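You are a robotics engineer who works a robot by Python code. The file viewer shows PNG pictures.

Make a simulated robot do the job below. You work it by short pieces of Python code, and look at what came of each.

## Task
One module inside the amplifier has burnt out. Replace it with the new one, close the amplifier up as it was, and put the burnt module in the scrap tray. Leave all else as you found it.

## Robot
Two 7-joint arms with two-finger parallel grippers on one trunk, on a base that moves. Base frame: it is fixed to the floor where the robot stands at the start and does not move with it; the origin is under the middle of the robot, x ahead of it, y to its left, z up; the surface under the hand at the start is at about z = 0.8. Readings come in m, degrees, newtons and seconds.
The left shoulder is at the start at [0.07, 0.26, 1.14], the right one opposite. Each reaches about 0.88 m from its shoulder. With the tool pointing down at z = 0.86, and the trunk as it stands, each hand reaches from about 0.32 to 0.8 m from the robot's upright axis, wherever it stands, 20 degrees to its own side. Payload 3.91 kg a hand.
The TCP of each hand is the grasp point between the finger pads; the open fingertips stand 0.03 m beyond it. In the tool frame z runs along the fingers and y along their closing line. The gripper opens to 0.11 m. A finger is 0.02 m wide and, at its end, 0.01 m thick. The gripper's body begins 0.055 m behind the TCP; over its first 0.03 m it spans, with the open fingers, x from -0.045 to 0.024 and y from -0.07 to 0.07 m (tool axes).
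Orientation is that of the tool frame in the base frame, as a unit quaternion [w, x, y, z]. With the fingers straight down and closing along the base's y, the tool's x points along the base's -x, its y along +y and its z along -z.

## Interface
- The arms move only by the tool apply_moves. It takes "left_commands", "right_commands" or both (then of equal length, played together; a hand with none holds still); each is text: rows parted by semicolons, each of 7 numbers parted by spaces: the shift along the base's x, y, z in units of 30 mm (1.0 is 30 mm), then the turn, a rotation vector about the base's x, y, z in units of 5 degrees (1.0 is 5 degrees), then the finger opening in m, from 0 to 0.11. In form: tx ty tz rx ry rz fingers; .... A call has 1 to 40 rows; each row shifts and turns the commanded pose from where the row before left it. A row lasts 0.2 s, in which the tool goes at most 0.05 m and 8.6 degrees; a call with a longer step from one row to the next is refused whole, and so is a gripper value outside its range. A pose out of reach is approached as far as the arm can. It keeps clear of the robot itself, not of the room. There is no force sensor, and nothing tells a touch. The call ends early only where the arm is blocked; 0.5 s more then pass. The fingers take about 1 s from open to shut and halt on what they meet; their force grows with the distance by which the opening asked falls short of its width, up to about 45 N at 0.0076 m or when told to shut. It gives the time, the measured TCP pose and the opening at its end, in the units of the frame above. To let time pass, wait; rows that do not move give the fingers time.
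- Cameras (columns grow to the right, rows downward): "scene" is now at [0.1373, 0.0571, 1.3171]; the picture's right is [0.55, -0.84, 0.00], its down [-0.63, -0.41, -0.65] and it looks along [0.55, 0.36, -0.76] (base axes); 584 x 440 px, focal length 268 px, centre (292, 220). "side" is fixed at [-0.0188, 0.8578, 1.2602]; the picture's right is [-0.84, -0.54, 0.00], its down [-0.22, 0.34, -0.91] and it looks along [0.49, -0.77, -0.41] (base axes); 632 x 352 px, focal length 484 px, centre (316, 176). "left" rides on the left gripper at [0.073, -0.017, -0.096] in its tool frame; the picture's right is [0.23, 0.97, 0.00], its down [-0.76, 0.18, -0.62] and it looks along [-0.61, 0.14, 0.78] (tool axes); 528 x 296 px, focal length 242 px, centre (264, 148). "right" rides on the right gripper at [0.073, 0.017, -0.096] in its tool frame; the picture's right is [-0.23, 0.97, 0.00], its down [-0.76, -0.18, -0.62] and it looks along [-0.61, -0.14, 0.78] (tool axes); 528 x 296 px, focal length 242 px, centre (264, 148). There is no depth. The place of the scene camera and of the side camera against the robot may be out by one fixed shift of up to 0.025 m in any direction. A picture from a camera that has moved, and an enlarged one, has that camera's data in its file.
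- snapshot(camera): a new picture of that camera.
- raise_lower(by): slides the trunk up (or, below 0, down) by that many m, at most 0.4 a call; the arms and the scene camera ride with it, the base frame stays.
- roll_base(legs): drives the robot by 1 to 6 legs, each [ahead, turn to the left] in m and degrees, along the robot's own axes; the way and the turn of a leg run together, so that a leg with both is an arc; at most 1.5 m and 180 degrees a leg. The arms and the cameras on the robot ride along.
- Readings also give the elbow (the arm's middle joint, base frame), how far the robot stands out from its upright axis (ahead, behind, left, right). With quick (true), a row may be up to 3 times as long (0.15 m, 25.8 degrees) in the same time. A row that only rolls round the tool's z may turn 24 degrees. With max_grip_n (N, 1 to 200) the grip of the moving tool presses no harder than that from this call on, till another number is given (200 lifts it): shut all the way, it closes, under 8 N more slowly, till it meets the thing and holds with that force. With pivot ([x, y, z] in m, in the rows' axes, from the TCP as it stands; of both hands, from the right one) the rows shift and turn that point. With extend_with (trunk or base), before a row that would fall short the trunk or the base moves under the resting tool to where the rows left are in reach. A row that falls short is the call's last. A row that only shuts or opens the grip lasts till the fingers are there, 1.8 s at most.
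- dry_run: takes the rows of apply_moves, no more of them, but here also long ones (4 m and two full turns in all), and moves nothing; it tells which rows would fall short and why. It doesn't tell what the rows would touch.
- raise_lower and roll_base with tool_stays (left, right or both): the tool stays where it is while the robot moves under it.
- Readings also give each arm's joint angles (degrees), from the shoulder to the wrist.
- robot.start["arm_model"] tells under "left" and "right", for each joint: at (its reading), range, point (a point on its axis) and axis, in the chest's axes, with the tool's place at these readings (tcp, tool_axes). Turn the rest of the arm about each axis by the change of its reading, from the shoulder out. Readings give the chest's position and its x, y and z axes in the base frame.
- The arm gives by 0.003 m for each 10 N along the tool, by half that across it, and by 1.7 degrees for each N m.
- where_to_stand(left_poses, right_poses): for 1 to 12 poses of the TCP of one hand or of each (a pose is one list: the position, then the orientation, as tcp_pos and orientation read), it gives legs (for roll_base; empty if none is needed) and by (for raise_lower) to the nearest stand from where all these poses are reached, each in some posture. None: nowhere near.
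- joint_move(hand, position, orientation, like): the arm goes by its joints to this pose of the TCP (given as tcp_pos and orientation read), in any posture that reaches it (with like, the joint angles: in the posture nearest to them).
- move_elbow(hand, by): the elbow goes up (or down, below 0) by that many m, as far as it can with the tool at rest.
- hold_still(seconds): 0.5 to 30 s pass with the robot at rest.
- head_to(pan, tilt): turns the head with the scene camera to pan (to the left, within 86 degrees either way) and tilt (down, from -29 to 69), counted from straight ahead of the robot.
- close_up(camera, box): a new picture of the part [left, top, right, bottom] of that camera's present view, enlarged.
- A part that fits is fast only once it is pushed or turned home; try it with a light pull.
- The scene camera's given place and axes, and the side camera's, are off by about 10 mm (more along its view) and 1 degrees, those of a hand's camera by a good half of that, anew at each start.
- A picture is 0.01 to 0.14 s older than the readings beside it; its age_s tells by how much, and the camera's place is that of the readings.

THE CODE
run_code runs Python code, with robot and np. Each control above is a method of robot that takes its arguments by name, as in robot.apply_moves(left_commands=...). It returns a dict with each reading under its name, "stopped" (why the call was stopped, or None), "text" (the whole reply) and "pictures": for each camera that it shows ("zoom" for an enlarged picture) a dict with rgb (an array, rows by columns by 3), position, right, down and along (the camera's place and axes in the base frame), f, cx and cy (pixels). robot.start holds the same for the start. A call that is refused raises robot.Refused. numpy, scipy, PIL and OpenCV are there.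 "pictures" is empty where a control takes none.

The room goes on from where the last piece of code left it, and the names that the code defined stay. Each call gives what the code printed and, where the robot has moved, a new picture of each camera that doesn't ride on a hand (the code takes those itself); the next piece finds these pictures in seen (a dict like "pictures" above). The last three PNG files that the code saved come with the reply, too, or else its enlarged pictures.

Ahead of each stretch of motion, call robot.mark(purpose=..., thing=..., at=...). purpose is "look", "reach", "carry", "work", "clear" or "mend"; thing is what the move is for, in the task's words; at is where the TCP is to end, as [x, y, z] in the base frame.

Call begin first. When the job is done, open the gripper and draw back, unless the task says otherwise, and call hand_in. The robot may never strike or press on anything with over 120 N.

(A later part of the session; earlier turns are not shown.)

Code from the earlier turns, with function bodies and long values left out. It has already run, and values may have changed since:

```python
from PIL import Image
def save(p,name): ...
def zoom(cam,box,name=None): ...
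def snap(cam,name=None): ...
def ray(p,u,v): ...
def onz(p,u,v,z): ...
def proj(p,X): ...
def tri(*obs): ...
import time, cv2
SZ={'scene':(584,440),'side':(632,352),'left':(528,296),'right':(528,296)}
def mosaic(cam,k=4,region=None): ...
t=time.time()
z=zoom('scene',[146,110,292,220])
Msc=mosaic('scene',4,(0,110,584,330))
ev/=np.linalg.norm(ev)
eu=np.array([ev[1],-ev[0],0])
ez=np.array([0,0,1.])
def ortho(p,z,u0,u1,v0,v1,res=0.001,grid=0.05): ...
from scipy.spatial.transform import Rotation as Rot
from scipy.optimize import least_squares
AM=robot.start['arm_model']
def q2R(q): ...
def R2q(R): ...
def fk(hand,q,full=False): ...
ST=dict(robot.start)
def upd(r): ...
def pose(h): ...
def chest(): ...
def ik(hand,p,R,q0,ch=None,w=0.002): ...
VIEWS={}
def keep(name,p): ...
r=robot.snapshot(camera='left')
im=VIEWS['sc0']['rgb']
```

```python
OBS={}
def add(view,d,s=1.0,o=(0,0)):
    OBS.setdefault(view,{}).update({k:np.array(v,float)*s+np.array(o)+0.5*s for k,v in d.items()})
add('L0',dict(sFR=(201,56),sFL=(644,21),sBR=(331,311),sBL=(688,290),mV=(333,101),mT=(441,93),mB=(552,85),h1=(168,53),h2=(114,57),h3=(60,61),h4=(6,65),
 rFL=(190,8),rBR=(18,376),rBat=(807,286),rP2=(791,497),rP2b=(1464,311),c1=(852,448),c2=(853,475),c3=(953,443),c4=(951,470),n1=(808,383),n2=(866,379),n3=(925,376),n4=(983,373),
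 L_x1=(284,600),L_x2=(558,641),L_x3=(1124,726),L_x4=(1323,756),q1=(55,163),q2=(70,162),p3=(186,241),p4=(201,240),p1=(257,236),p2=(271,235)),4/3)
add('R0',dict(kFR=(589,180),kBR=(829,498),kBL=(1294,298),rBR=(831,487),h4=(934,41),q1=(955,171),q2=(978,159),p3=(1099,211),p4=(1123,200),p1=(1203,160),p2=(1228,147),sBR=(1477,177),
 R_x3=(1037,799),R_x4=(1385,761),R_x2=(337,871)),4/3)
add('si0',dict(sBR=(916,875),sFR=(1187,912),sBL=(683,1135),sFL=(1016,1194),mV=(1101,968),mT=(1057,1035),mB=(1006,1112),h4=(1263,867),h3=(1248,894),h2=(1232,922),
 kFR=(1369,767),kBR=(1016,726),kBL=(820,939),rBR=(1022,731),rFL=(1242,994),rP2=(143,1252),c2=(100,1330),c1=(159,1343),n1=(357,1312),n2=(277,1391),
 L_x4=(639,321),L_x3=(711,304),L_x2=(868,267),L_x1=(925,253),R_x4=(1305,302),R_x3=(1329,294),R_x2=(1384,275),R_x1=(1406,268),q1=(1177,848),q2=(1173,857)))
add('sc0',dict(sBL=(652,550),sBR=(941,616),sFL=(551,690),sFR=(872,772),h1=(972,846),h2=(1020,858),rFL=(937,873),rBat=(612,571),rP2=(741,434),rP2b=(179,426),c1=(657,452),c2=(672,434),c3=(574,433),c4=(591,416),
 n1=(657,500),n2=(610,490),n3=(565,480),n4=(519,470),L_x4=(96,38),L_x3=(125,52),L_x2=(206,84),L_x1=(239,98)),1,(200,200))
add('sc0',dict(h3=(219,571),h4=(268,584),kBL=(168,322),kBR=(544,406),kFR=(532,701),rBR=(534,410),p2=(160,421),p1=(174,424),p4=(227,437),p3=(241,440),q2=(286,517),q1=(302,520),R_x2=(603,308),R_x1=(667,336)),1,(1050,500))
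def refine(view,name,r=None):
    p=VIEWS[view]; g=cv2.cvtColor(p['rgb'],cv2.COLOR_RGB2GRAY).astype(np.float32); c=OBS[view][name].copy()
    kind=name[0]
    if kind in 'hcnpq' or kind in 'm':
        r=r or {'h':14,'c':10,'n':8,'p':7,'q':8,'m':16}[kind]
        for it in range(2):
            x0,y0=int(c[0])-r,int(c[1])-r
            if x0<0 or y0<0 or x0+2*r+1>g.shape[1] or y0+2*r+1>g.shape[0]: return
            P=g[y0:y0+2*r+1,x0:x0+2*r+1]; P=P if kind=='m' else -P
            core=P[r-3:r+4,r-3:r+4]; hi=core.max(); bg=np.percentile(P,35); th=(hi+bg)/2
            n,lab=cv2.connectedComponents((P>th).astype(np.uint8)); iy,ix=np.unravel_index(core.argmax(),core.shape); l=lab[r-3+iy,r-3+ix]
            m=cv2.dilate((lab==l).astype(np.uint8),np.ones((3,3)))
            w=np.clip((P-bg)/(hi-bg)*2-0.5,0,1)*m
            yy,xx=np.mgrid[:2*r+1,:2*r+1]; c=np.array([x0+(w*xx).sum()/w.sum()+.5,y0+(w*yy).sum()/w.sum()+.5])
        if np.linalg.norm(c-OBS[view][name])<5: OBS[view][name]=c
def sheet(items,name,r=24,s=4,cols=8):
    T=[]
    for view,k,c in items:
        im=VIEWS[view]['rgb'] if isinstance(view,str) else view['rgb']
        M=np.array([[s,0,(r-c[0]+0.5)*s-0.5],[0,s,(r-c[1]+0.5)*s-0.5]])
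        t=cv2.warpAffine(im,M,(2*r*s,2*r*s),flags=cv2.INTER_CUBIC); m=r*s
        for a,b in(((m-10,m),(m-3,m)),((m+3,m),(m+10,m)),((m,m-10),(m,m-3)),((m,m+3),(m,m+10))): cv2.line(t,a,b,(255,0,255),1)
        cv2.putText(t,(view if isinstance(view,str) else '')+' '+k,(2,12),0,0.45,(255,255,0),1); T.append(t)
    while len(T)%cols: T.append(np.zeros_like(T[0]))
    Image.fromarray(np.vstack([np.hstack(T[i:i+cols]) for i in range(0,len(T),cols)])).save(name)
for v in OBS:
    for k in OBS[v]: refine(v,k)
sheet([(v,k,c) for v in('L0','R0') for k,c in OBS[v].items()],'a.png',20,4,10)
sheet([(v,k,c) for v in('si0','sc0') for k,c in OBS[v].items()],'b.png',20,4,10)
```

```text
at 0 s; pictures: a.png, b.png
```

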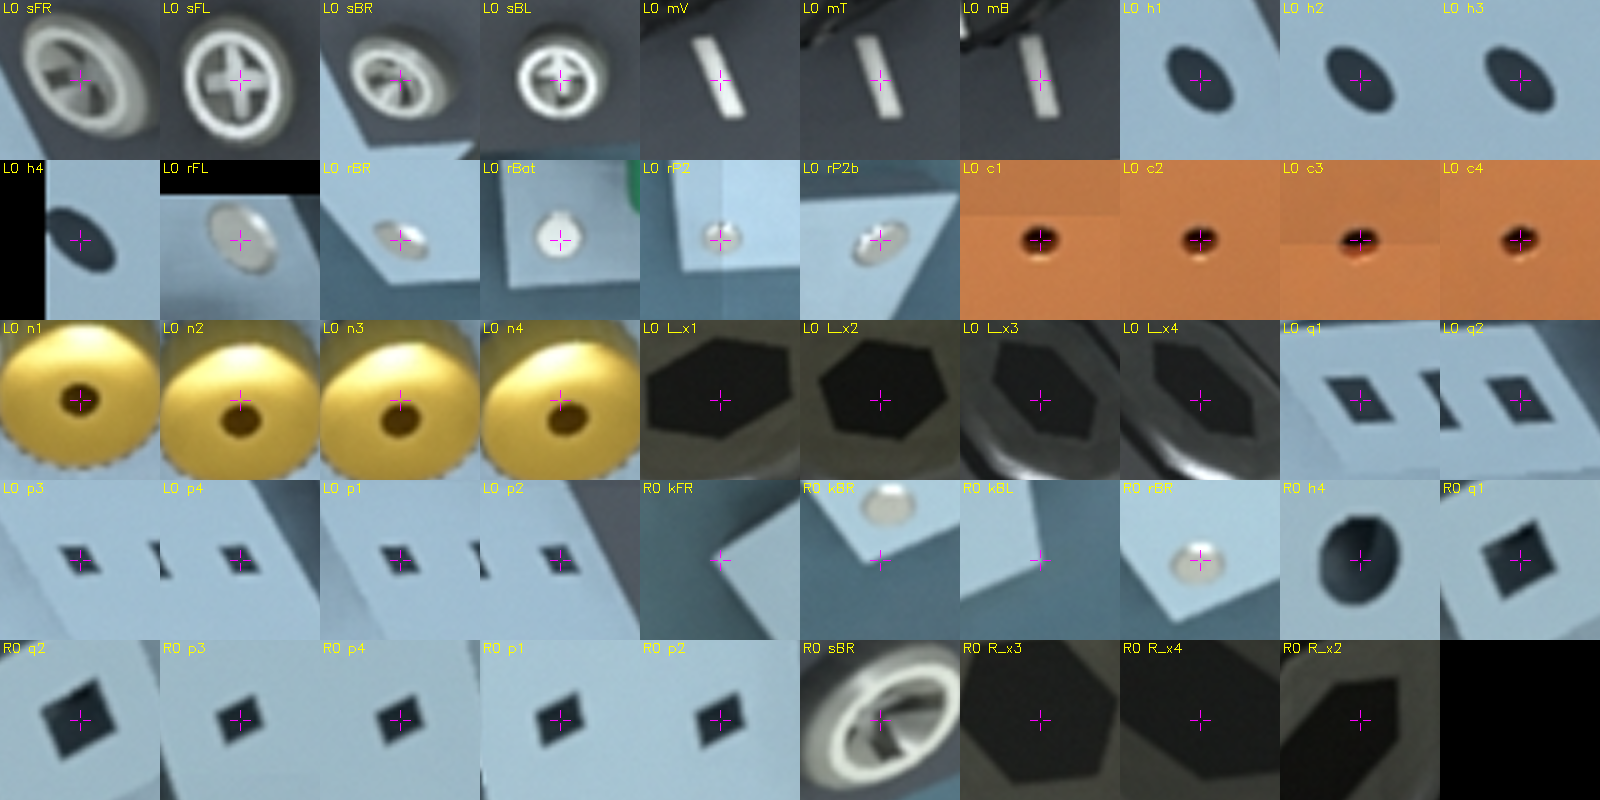

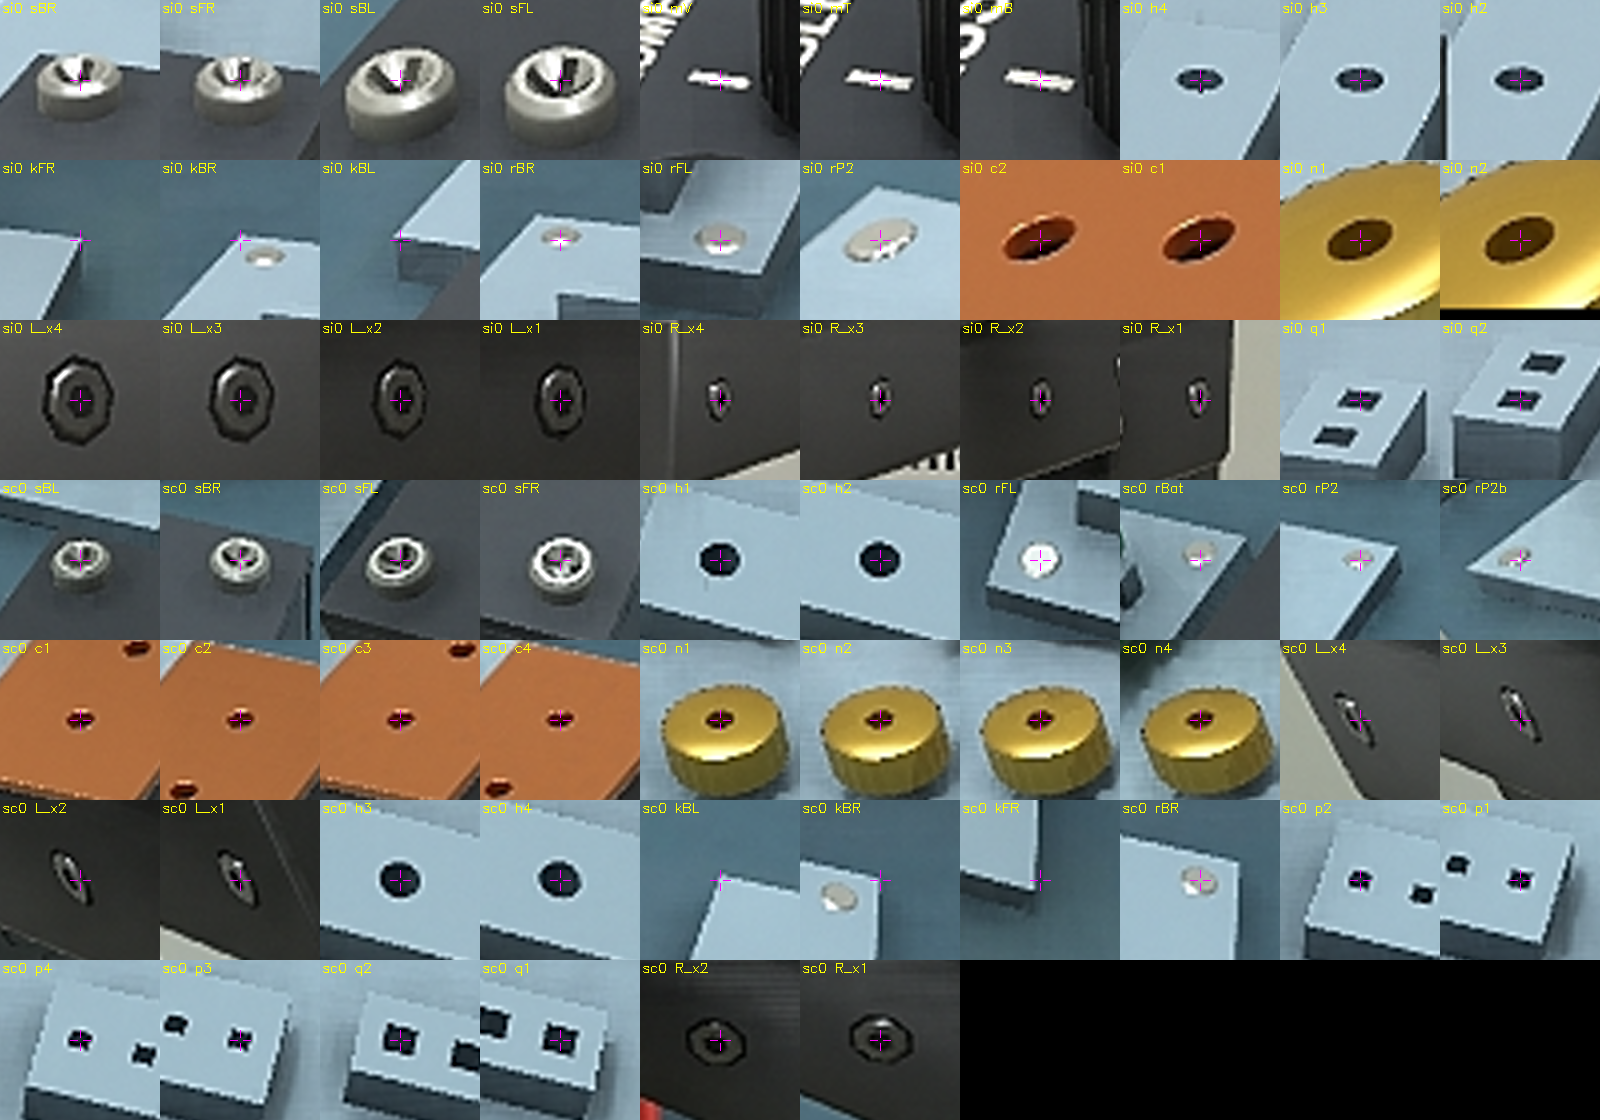

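```python
def nudge(view,**d):
    for k,v in d.items(): OBS[view][k]=OBS[view][k]+np.array(v)
nudge('L0',sFR=(-.75,-2),sFL=(-1,1.2),sBR=(-1.7,-.5),sBL=(-.5,.5),n2=(0,5),n3=(0,4.7),n4=(2,4.5),L_x1=(0,-3),L_x2=(.7,-2.5),L_x3=(1,-2.2),L_x4=(1,-2.2),rFL=(.5,-.3))
nudge('R0',kFR=(-2,-.5),kBR=(-3.7,1.2),kBL=(0,1.2),rBR=(-.5,.7),sBR=(3.2,.7))
nudge('si0',sBR=(0,-2.5),sFR=(-.2,-2.2),sBL=(0,-1.7),sFL=(.2,-1.7),kFR=(.5,-1.5),kBR=(.2,-1),kBL=(-.7,.7),rBR=(0,-.7),L_x4=(.3,0))
nudge('sc0',sBL=(0,-1.5),sBR=(-.2,-1.2),sFL=(0,-.5),sFR=(.2,-.2),rBat=(0,-1.5),rP2=(-.5,-.5),rP2b=(-1,-.7),kBL=(.7,-1.2),kBR=(-.2,-1),kFR=(-1.2,2.2),rBR=(-.3,0),L_x4=(-1.2,.2),L_x3=(-.7,-.3),L_x2=(-1.7,0),L_x1=(-.7,0),R_x2=(-1,.5))
g=cv2.cvtColor(VIEWS['R0']['rgb'],cv2.COLOR_RGB2GRAY)
for k in('R_x2','R_x3','R_x4'):
    c=OBS['R0'][k]; x0,y0=int(c[0])-40,int(c[1])-40; P=cv2.GaussianBlur(g[y0:y0+81,x0:x0+81].astype(np.float32),(0,0),1)
    th=P[38:43,38:43].mean()+7; n,lab=cv2.connectedComponents((P<th).astype(np.uint8)); yy,xx=np.nonzero(lab==lab[40,40]); n_=np.array([x0+xx.mean()+.5,y0+yy.mean()+.5]); print(k,n_-c,len(xx)); OBS['R0'][k]=n_
def camRt(p): return np.array([p['right'],p['down'],p['along']]).T,np.array(p['position'])
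def ortho_R(R):
    U,_,V=np.linalg.svd(R); return U@V
CAL={c:np.zeros(6) for c in SZ}
def corr(p,cal=None,extra=None):
    cal=CAL[p['cam']] if cal is None else cal
    if extra is not None: cal=cal+extra
    R,t=camRt(p); R=ortho_R(R); q=dict(p); R2=R@Rot.from_rotvec(cal[3:]).as_matrix()
    q['position']=t+R@cal[:3]; q['right'],q['down'],q['along']=R2.T; return q
LINES=[]  # (view,hand,pixel,p0,dir) : pixel lies on a line in the tool frame
W={}; HEX=np.array([0.024,-0.063,0.058,0.036]); VX={}
def hexpt(k,h):
    i=int(k[-1]); return np.array([h[0],[-h[2],-h[3],h[3],h[2]][i-1],h[1]])
def vpose(v,hand):
    s=VIEWS[v]['state']; return np.array(s[hand+'_tcp_pos']),q2R(s[hand+'_orientation'])
def ba(verbose=True,sp=0.0004,sr=0.001):
    global HEX
    cnt={}
    for v in OBS:
        for k in OBS[v]:
            if k[:2] not in('L_','R_'): cnt.setdefault(k,[]).append(v)
    names=[k for k in cnt if len(cnt[k])>1]; cams=list(SZ); vs=[v for v in OBS if VIEWS[v]['cam']!='side']
    for k in names:
        if k not in W: W[k]=tri(*[(corr(VIEWS[v]),*OBS[v][k]) for v in cnt[k]])[0]
    x0=np.r_[np.concatenate([CAL[c] for c in cams]),HEX,np.concatenate([VX.get(v,np.zeros(6)) for v in vs]),np.concatenate([W[k] for k in names])]
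    lite={v:{a:b for a,b in VIEWS[v].items() if a not in('rgb','state')} for v in OBS}
    TP={(v,h):vpose(v,h) for v in OBS for h in('left','right')}
    def f(x,lab=None):
        cal={c:x[6*i:6*i+6] for i,c in enumerate(cams)}; hx=x[24:28]; ex={v:x[28+6*i:34+6*i] for i,v in enumerate(vs)}
        X=x[28+6*len(vs):].reshape(-1,3); Xd=dict(zip(names,X)); r=[]
        for v in OBS:
            p=lite[v]; c=corr(p,cal[p['cam']],ex.get(v)); c0=corr(p,cal[p['cam']])
            for k,uv in OBS[v].items():
                if k[:2] in('L_','R_'):
                    h='left' if k[0]=='L' else 'right'; t,R=TP[v,h]
                    e=proj(c0 if p['cam']==h else c,t+R@hexpt(k,hx))-uv; s=4.0 if p['cam']==h else 1.5
                elif k in Xd: e=proj(c,Xd[k])-uv; s=0.6
                else: continue
                s*=p['k']/4
                r.append(e/s)
                if lab is not None: lab.append((v,k,e))
        for v,h,uv,p0,d in LINES:
            p=lite[v]; c=corr(p,cal[p['cam']],None if p['cam']==h else ex.get(v)); t,R=TP[v,h]
            a=proj(c,t+R@np.array(p0)); b=proj(c,t+R@(np.array(p0)+0.005*np.array(d))); n=(b-a)/np.linalg.norm(b-a); e=n[0]*(uv[1]-a[1])-n[1]*(uv[0]-a[0])
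            r.append([e/(4.0 if p['cam']==h else 1.5)])
            if lab is not None: lab.append((v,'line',np.array([e,0])))
        for c in cams:
            s=(0.005,0.009) if c in('left','right') else (0.016,0.018)
            r.append(cal[c][:3]/s[0]); r.append(cal[c][3:]/s[1])
        r.append((hx-[0.024,-0.063,0.058,0.036])/[0.001,0.02,0.02,0.02])
        for v in vs: r.append(ex[v][:3]/sp); r.append(ex[v][3:]/sr)
        return np.concatenate(r)
    s=least_squares(f,x0,x_scale=0.001,loss='soft_l1',f_scale=2.0); x=s.x
    for i,c in enumerate(cams): CAL[c]=x[6*i:6*i+6].copy()
    HEX=x[24:28].copy()
    for i,v in enumerate(vs): VX[v]=x[28+6*i:34+6*i].copy()
    for k,X in zip(names,x[28+6*len(vs):].reshape(-1,3)): W[k]=X.copy()
    lab=[]; f(x,lab); sd=np.sqrt(np.diag(np.linalg.inv(s.jac.T@s.jac)))
    if verbose:
        for i,c in enumerate(cams): print(c,CAL[c][:3]*1000,np.degrees(CAL[c][3:]),'sd',np.round(sd[6*i:6*i+3]*1000,2))
        print('hex',HEX,'rms',np.sqrt(np.mean([e@e for _,_,e in lab])))
        print([(v,k,np.round(e,1).tolist()) for v,k,e in lab if np.linalg.norm(e)>2])
def uvz(X): return np.array([X@eu,X@ev,X[2]])
ba()
for k in W: print(k,W[k],uvz(W[k]))
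def cv_(v): return corr(VIEWS[v],None,VX.get(v))
def draw(p,segs,box,name,s=1):
    im=p['rgb'][box[1]:box[3],box[0]:box[2]]; im=cv2.resize(im,None,fx=s,fy=s,interpolation=cv2.INTER_CUBIC)
    for a,b in segs:
        A=((proj(p,a)-box[:2])*s-0.5)*16;B=((proj(p,b)-box[:2])*s-0.5)*16
        cv2.line(im,tuple(int(x) for x in A),tuple(int(x) for x in B),(255,0,255),1,cv2.LINE_AA,4)
    if name: Image.fromarray(im).save(name)
    return im
def boxsegs(t,R,lo,hi):
    S=[]
    import itertools
    for c in itertools.product((0,1),repeat=3):
        for i in range(3):
            if c[i]==0:
                a=np.array([(lo,hi)[c[j]][j] for j in range(3)],float); b=a.copy(); b[i]=hi[i]; S.append((t+R@a,t+R@b))
    return S
def fingers(t,R,w): return boxsegs(t,R,(-.01,w/2,0),(.01,w/2+.01,.03))+boxsegs(t,R,(-.01,-w/2-.01,0),(.01,-w/2,.03))
draw(cv_('si0'),fingers(*vpose('si0','left'),0.11),(460,450,1000,760),'a.png',3)
draw(cv_('L0'),fingers(*vpose('L0','left'),0.11),(400,250,1700,800),'b.png',1)
draw(cv_('R0'),fingers(*vpose('R0','right'),0.11),(400,250,1700,800),'c.png',1);
```

```text
R_x2 [-5.851   6.8398] 621
R_x3 [-0.8027 -2.5089] 1012
R_x4 [ 0.6107 -4.1493] 1250
scene [ -3.467  -10.0614 -12.7345] [ 0.105   0.2657 -1.3749] sd [1.17 3.09 3.22]
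side [ -5.2343 -13.6369   0.0701] [0.2355 0.3604 0.1074] sd [1.03 3.88 1.98]
left [-1.8875  1.4684 -6.8249] [ 0.6202  0.1462 -0.5398] sd [0.28 2.63 3.3 ]
right [ 3.3825 -6.0774  7.6181] [ 0.216   0.8328 -0.1029] sd [0.3  2.64 3.29]
hex [ 0.024  -0.0638  0.046   0.0252] rms 0.505462568812625
[('L0', 'L_x4', [-0.4, -2.6])]
sFR [0.3896 0.2814 0.8697] [-0.1537  0.4554  0.8697]
sFL [0.3324 0.464  0.8698] [-0.345   0.4547  0.8698]
sBR [0.5059 0.3177 0.8697] [-0.154   0.5772  0.8697]
sBL [0.4486 0.5006 0.8703] [-0.3456  0.5765  0.8703]
mV [0.3974 0.3315 0.8654] [-0.1992  0.4776  0.8654]
mT [0.3824 0.3791 0.8655] [-0.2491  0.4774  0.8655]
mB [0.3674 0.4268 0.8656] [-0.2991  0.4771  0.8656]
h1 [0.4104 0.2302 0.8165] [-0.0986  0.4601  0.8165]
h2 [0.4188 0.2036 0.8164] [-0.0707  0.4603  0.8164]
h3 [0.4272 0.1769 0.8163] [-0.0427  0.4604  0.8163]
h4 [0.4356 0.1503 0.8163] [-0.0148  0.4606  0.8163]
rFL [0.3898 0.2394 0.8064] [-0.1135  0.4432  0.8064]
rBR [0.6494 0.0725 0.8069] [0.1227 0.6418 0.8069]
rBat [0.4604 0.5685 0.8071] [-0.407   0.6079  0.8071]
rP2 [0.63   0.5997 0.8083] [-0.3867  0.7791  0.8083]
rP2b [0.3792 0.9681 0.809 ] [-0.8128  0.6485  0.809 ]
c1 [0.5665 0.6279 0.8186] [-0.4324  0.7268  0.8186]
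c2 [0.5893 0.6352 0.8186] [-0.4326  0.7507  0.8186]
c3 [0.5452 0.6945 0.8187] [-0.5023  0.7261  0.8187]
c4 [0.5683 0.7017 0.8187] [-0.5024  0.7503  0.8187]
n1 [0.5226 0.5848 0.8204] [-0.4042  0.6721  0.8204]
n2 [0.5113 0.6209 0.8204] [-0.4421  0.672   0.8204]
n3 [0.4996 0.6569 0.8207] [-0.4799  0.6715  0.8207]
n4 [0.4882 0.6932 0.8207] [-0.5179  0.6713  0.8207]
q1 [0.4846 0.1543 0.8155] [-0.0041  0.5085  0.8155]
q2 [0.4816 0.1638 0.8155] [-0.0141  0.5085  0.8155]
p3 [0.5146 0.2118 0.8156] [-0.0502  0.5542  0.8156]
p4 [0.5116 0.2213 0.8156] [-0.0602  0.5541  0.8156]
p1 [0.5019 0.2518 0.8157] [-0.0921  0.5539  0.8157]
p2 [0.499  0.2613 0.8157] [-0.1021  0.5539  0.8157]
kFR [0.4571 0.0055 0.8067] [0.1299 0.4383 0.8067]
kBR [0.6571 0.0685 0.807 ] [0.1288 0.648  0.807 ]
kBL [0.5822 0.3064 0.8067] [-0.1206  0.6467  0.8067]
at 0 s; pictures: a.png, b.png, c.png
```

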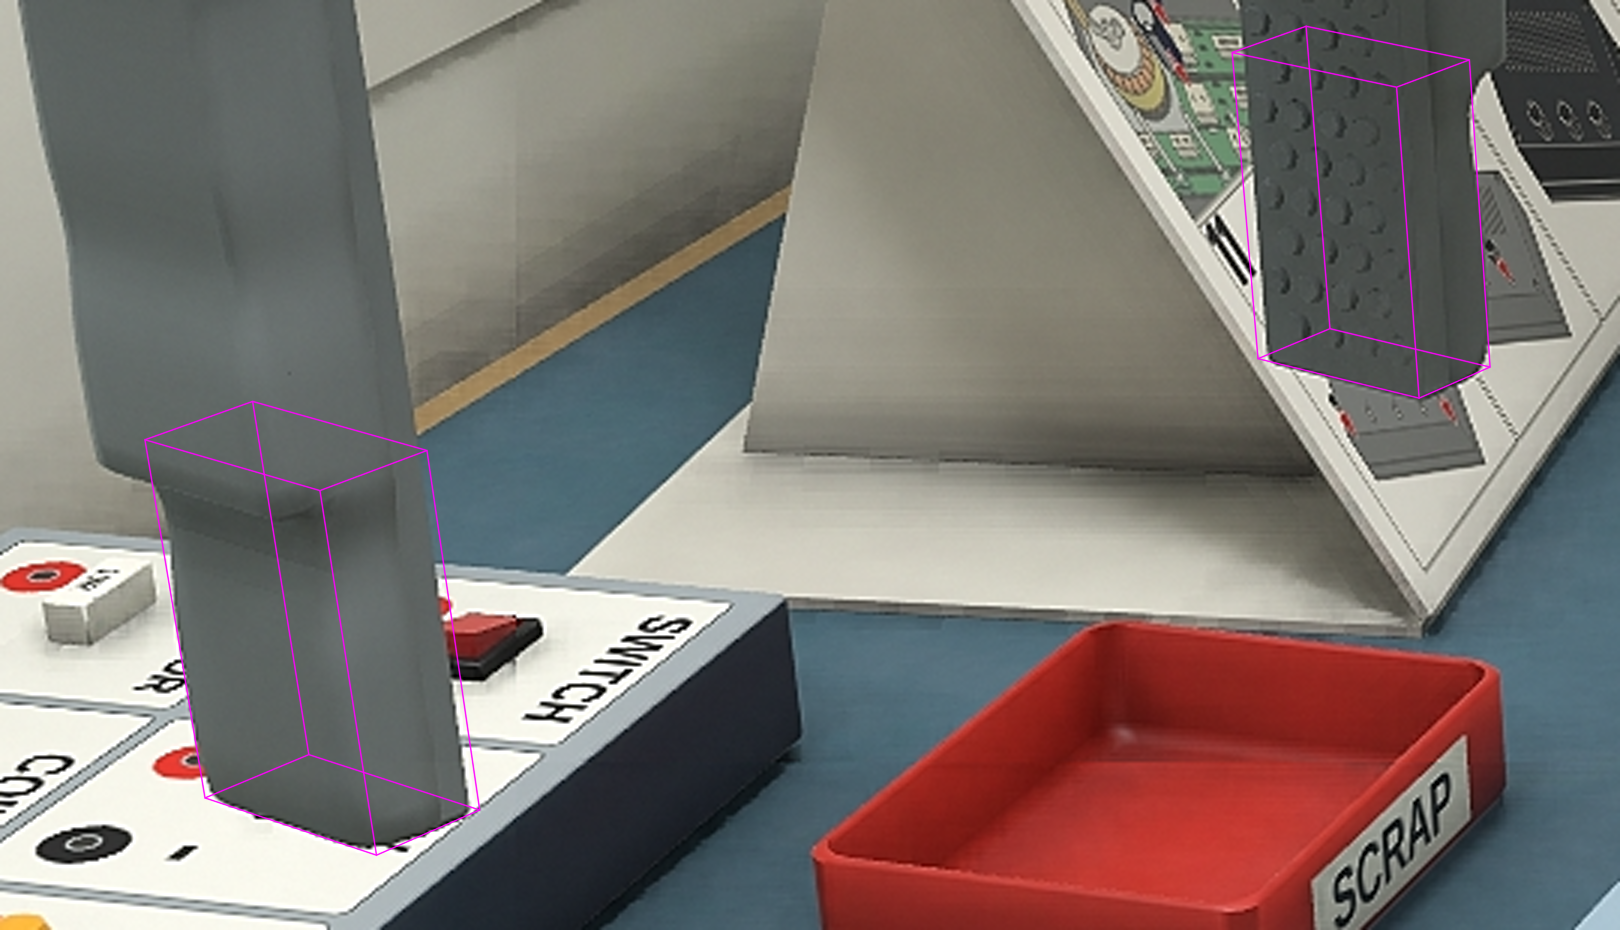

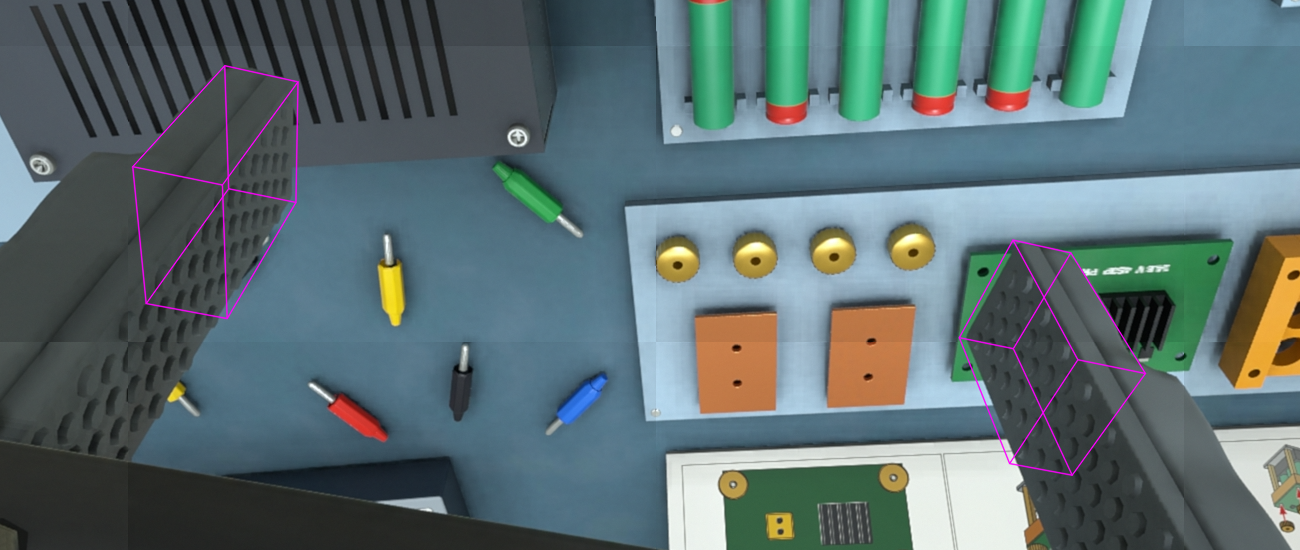

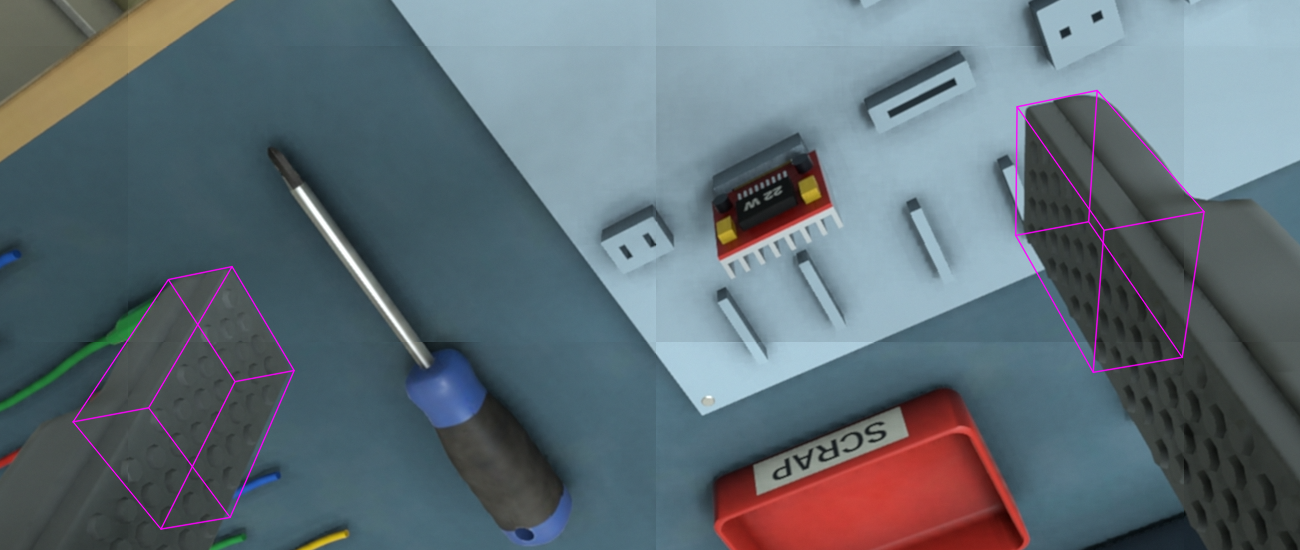

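```python
LINES+= [('si0','left',np.array([460+290.5/3,450+826/3]),(0,0.065,0.03),(1,0,0)),('si0','left',np.array([460+1340.5/3,450+379/3]),(0,-0.055,0.03),(1,0,0))]
ba()
d=(W['sFR']-W['sFL'])+(W['sBR']-W['sBL']); d2=(W['sBR']-W['sFR'])+(W['sBL']-W['sFL'])
ang=np.degrees(np.arctan2(d[1],d[0]))+90; print(ang,np.degrees(np.arctan2(d2[1],d2[0])))
TH=np.radians(17.4); ev=np.array([np.cos(TH),np.sin(TH),0]); eu=np.array([ev[1],-ev[0],0]); RT=np.array([eu,ev,ez]).T
def P(u,v,z): return u*eu+v*ev+z*ez
for k in('sFR','sFL','sBR','sBL','mV','mT','mB','h1','h4','kFR','kBR','kBL'): print(k,uvz(W[k]))
def circ(c,r,n=48,R=np.eye(3)):
    a=np.linspace(0,2*np.pi,n+1); Q=[c+R@np.array([r*np.cos(t),r*np.sin(t),0]) for t in a]; return list(zip(Q[:-1],Q[1:]))
def crop(p,X,r,name=None,s=3,segs=[]):
    c=proj(p,X); H,Wd=p['rgb'].shape[:2]; r=(r,r) if np.isscalar(r) else r
    x0=int(np.clip(c[0]-r[0],0,Wd-2*r[0])); y0=int(np.clip(c[1]-r[1],0,H-2*r[1]))
    box=np.array([x0,y0,x0+2*r[0],y0+2*r[1]]); return draw(p,segs,box,name,s),box
c0=np.mean([uvz(W[k]) for k in('sFR','sFL','sBR','sBL')],0); print(c0)
S=[]
for du in(-.05,0,.05):
    S+=circ(P(c0[0]+du,c0[1]-0.055,0.8835),0.011)+circ(P(c0[0]+du,c0[1]-0.055,0.8665),0.011)
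S+=boxsegs(P(c0[0],c0[1],0),RT,(-.105,-.07,0.8025),(.105,.07,0.8655))
crop(cv_('si0'),P(c0[0],c0[1],0.83),(320,280),'a.png',2,S)
crop(cv_('L0'),P(c0[0],c0[1],0.86),(420,230),'b.png',2,S)
crop(cv_('sc0'),P(c0[0],c0[1],0.84),(240,180),'c.png',3,S);
```

```text
scene [ -3.4565 -10.0717 -12.7308] [ 0.1016  0.2641 -1.3749] sd [1.16 1.83 0.97]
side [ -5.2269 -13.632    0.0539] [0.2346 0.3607 0.104 ] sd [1.02 1.39 1.14]
left [-1.8883  1.4621 -6.8166] [ 0.6236  0.1469 -0.5403] sd [0.28 0.86 0.77]
right [ 3.383  -6.0848  7.6271] [ 0.2187  0.8318 -0.1044] sd [0.3  0.84 0.75]
hex [ 0.024  -0.0638  0.046   0.0252] rms 0.4992774943369256
[('L0', 'L_x4', [-0.4, -2.5])]
17.40212251547237 17.399172850283943
sFR [-0.1521  0.4559  0.8697]
sFL [-0.3434  0.456   0.8698]
sBR [-0.1519  0.5778  0.8696]
sBL [-0.3436  0.5777  0.8703]
mV [-0.1975  0.4783  0.8654]
mT [-0.2474  0.4783  0.8655]
mB [-0.2974  0.4782  0.8656]
h1 [-0.097   0.4605  0.8164]
h4 [-0.0131  0.4606  0.8163]
kFR [0.1315 0.4378 0.8067]
kBR [0.1312 0.6475 0.8069]
kBL [-0.1182  0.6472  0.8067]
[-0.2477  0.5168  0.8699]
at 0 s; pictures: a.png, b.png, c.png
```

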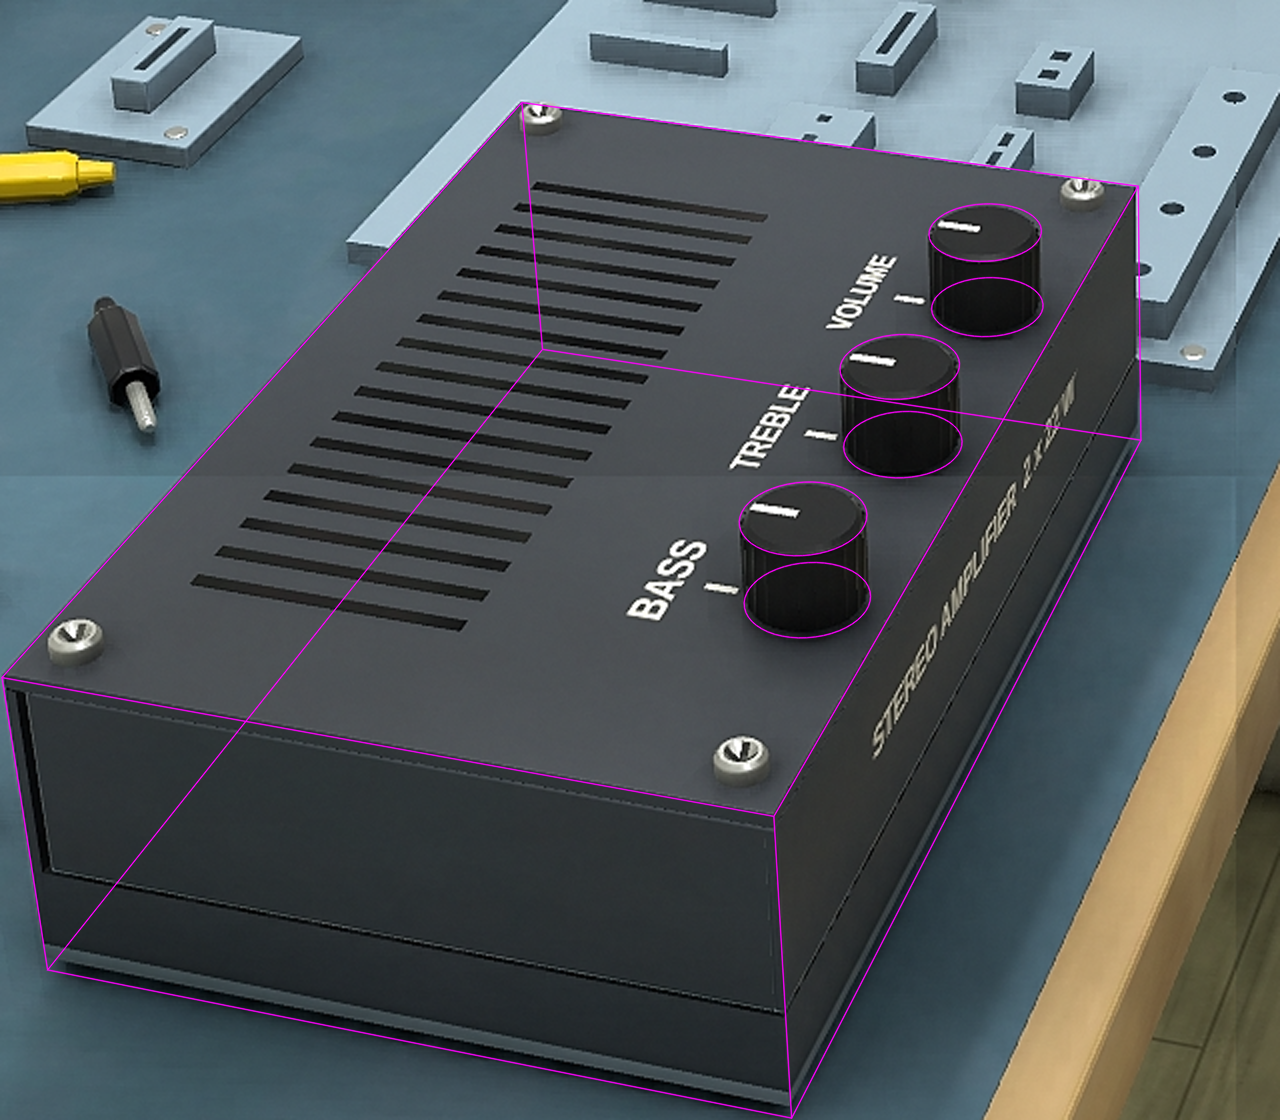

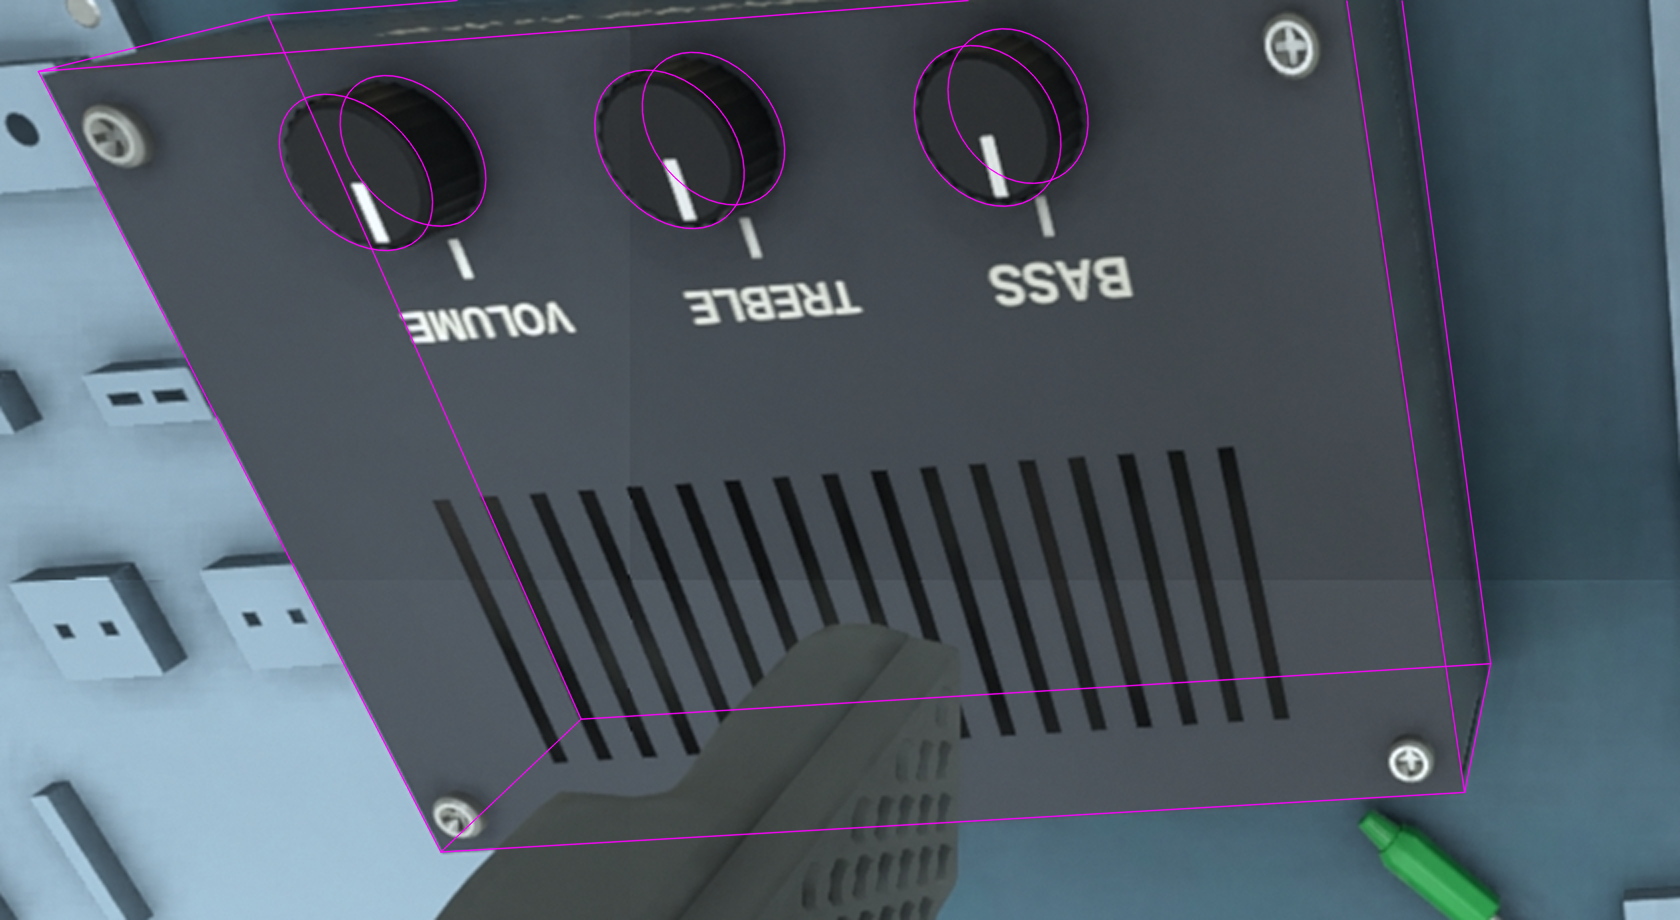

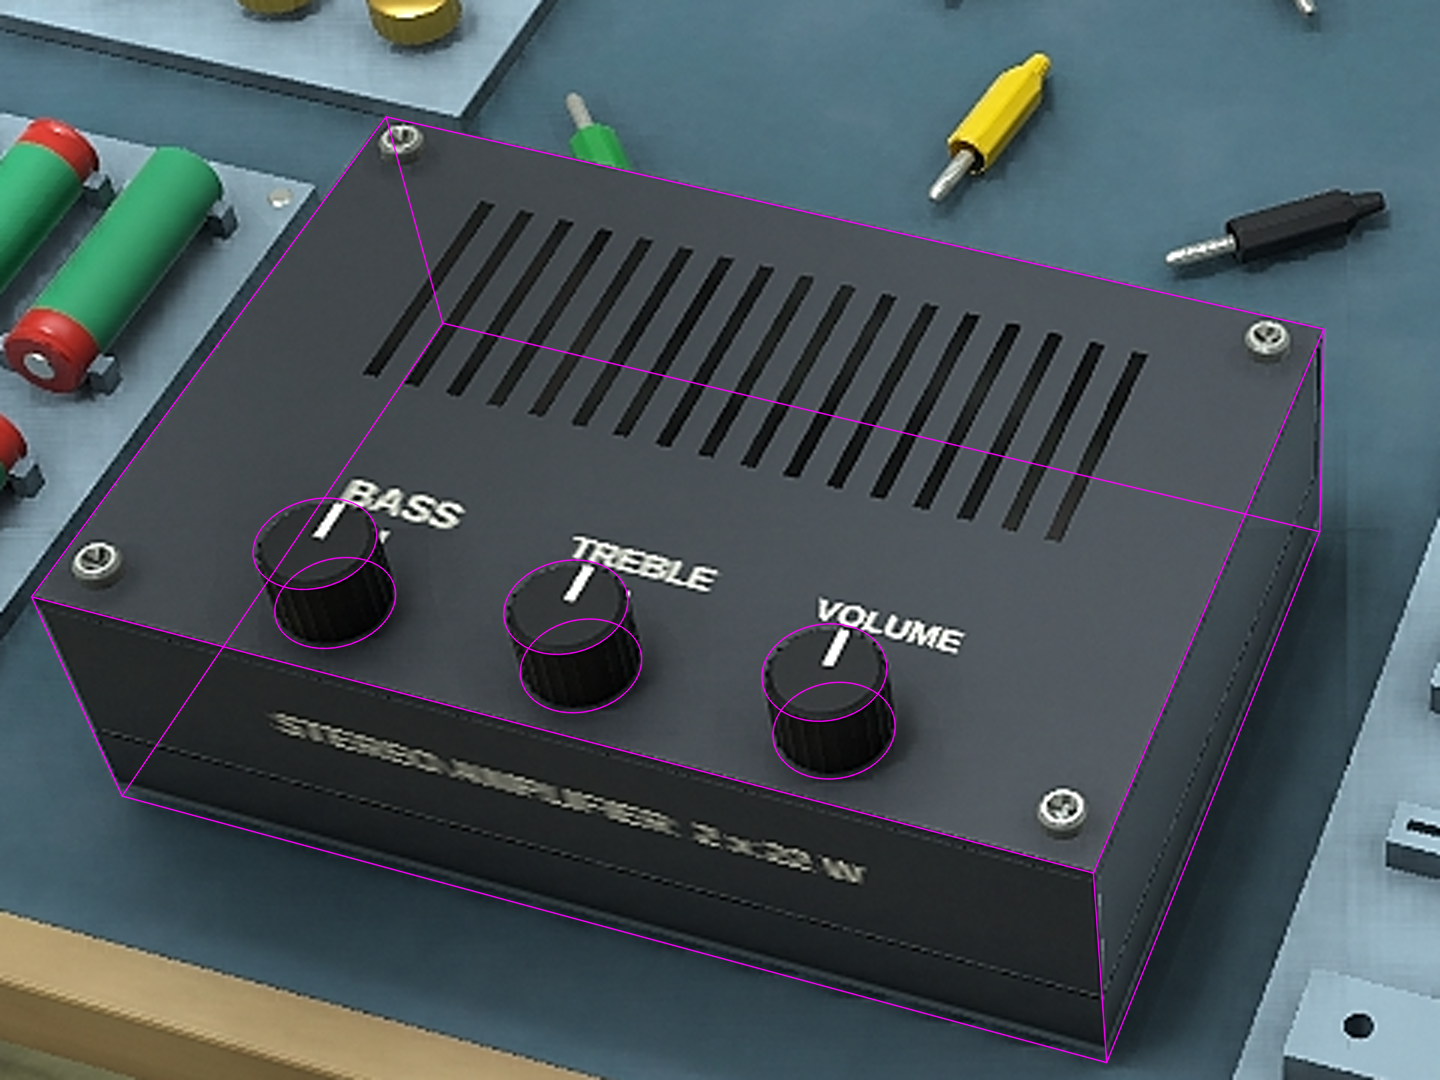

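```python
_,b1=crop(cv_('si0'),P(.205,.575,0.815),(190,70),'a.png',4)
_,b2=crop(cv_('R0'),P(.205,.575,0.815),(190,230),'b.png',3)
_,b3=crop(cv_('sc0'),P(.205,.575,0.815),(90,170),'c.png',4)
print(b1,b2,b3)
```

```text
[ 983  607 1363  747] [ 668  404 1048  864] [1634  847 1814 1187]
at 0 s; pictures: a.png, b.png, c.png
```

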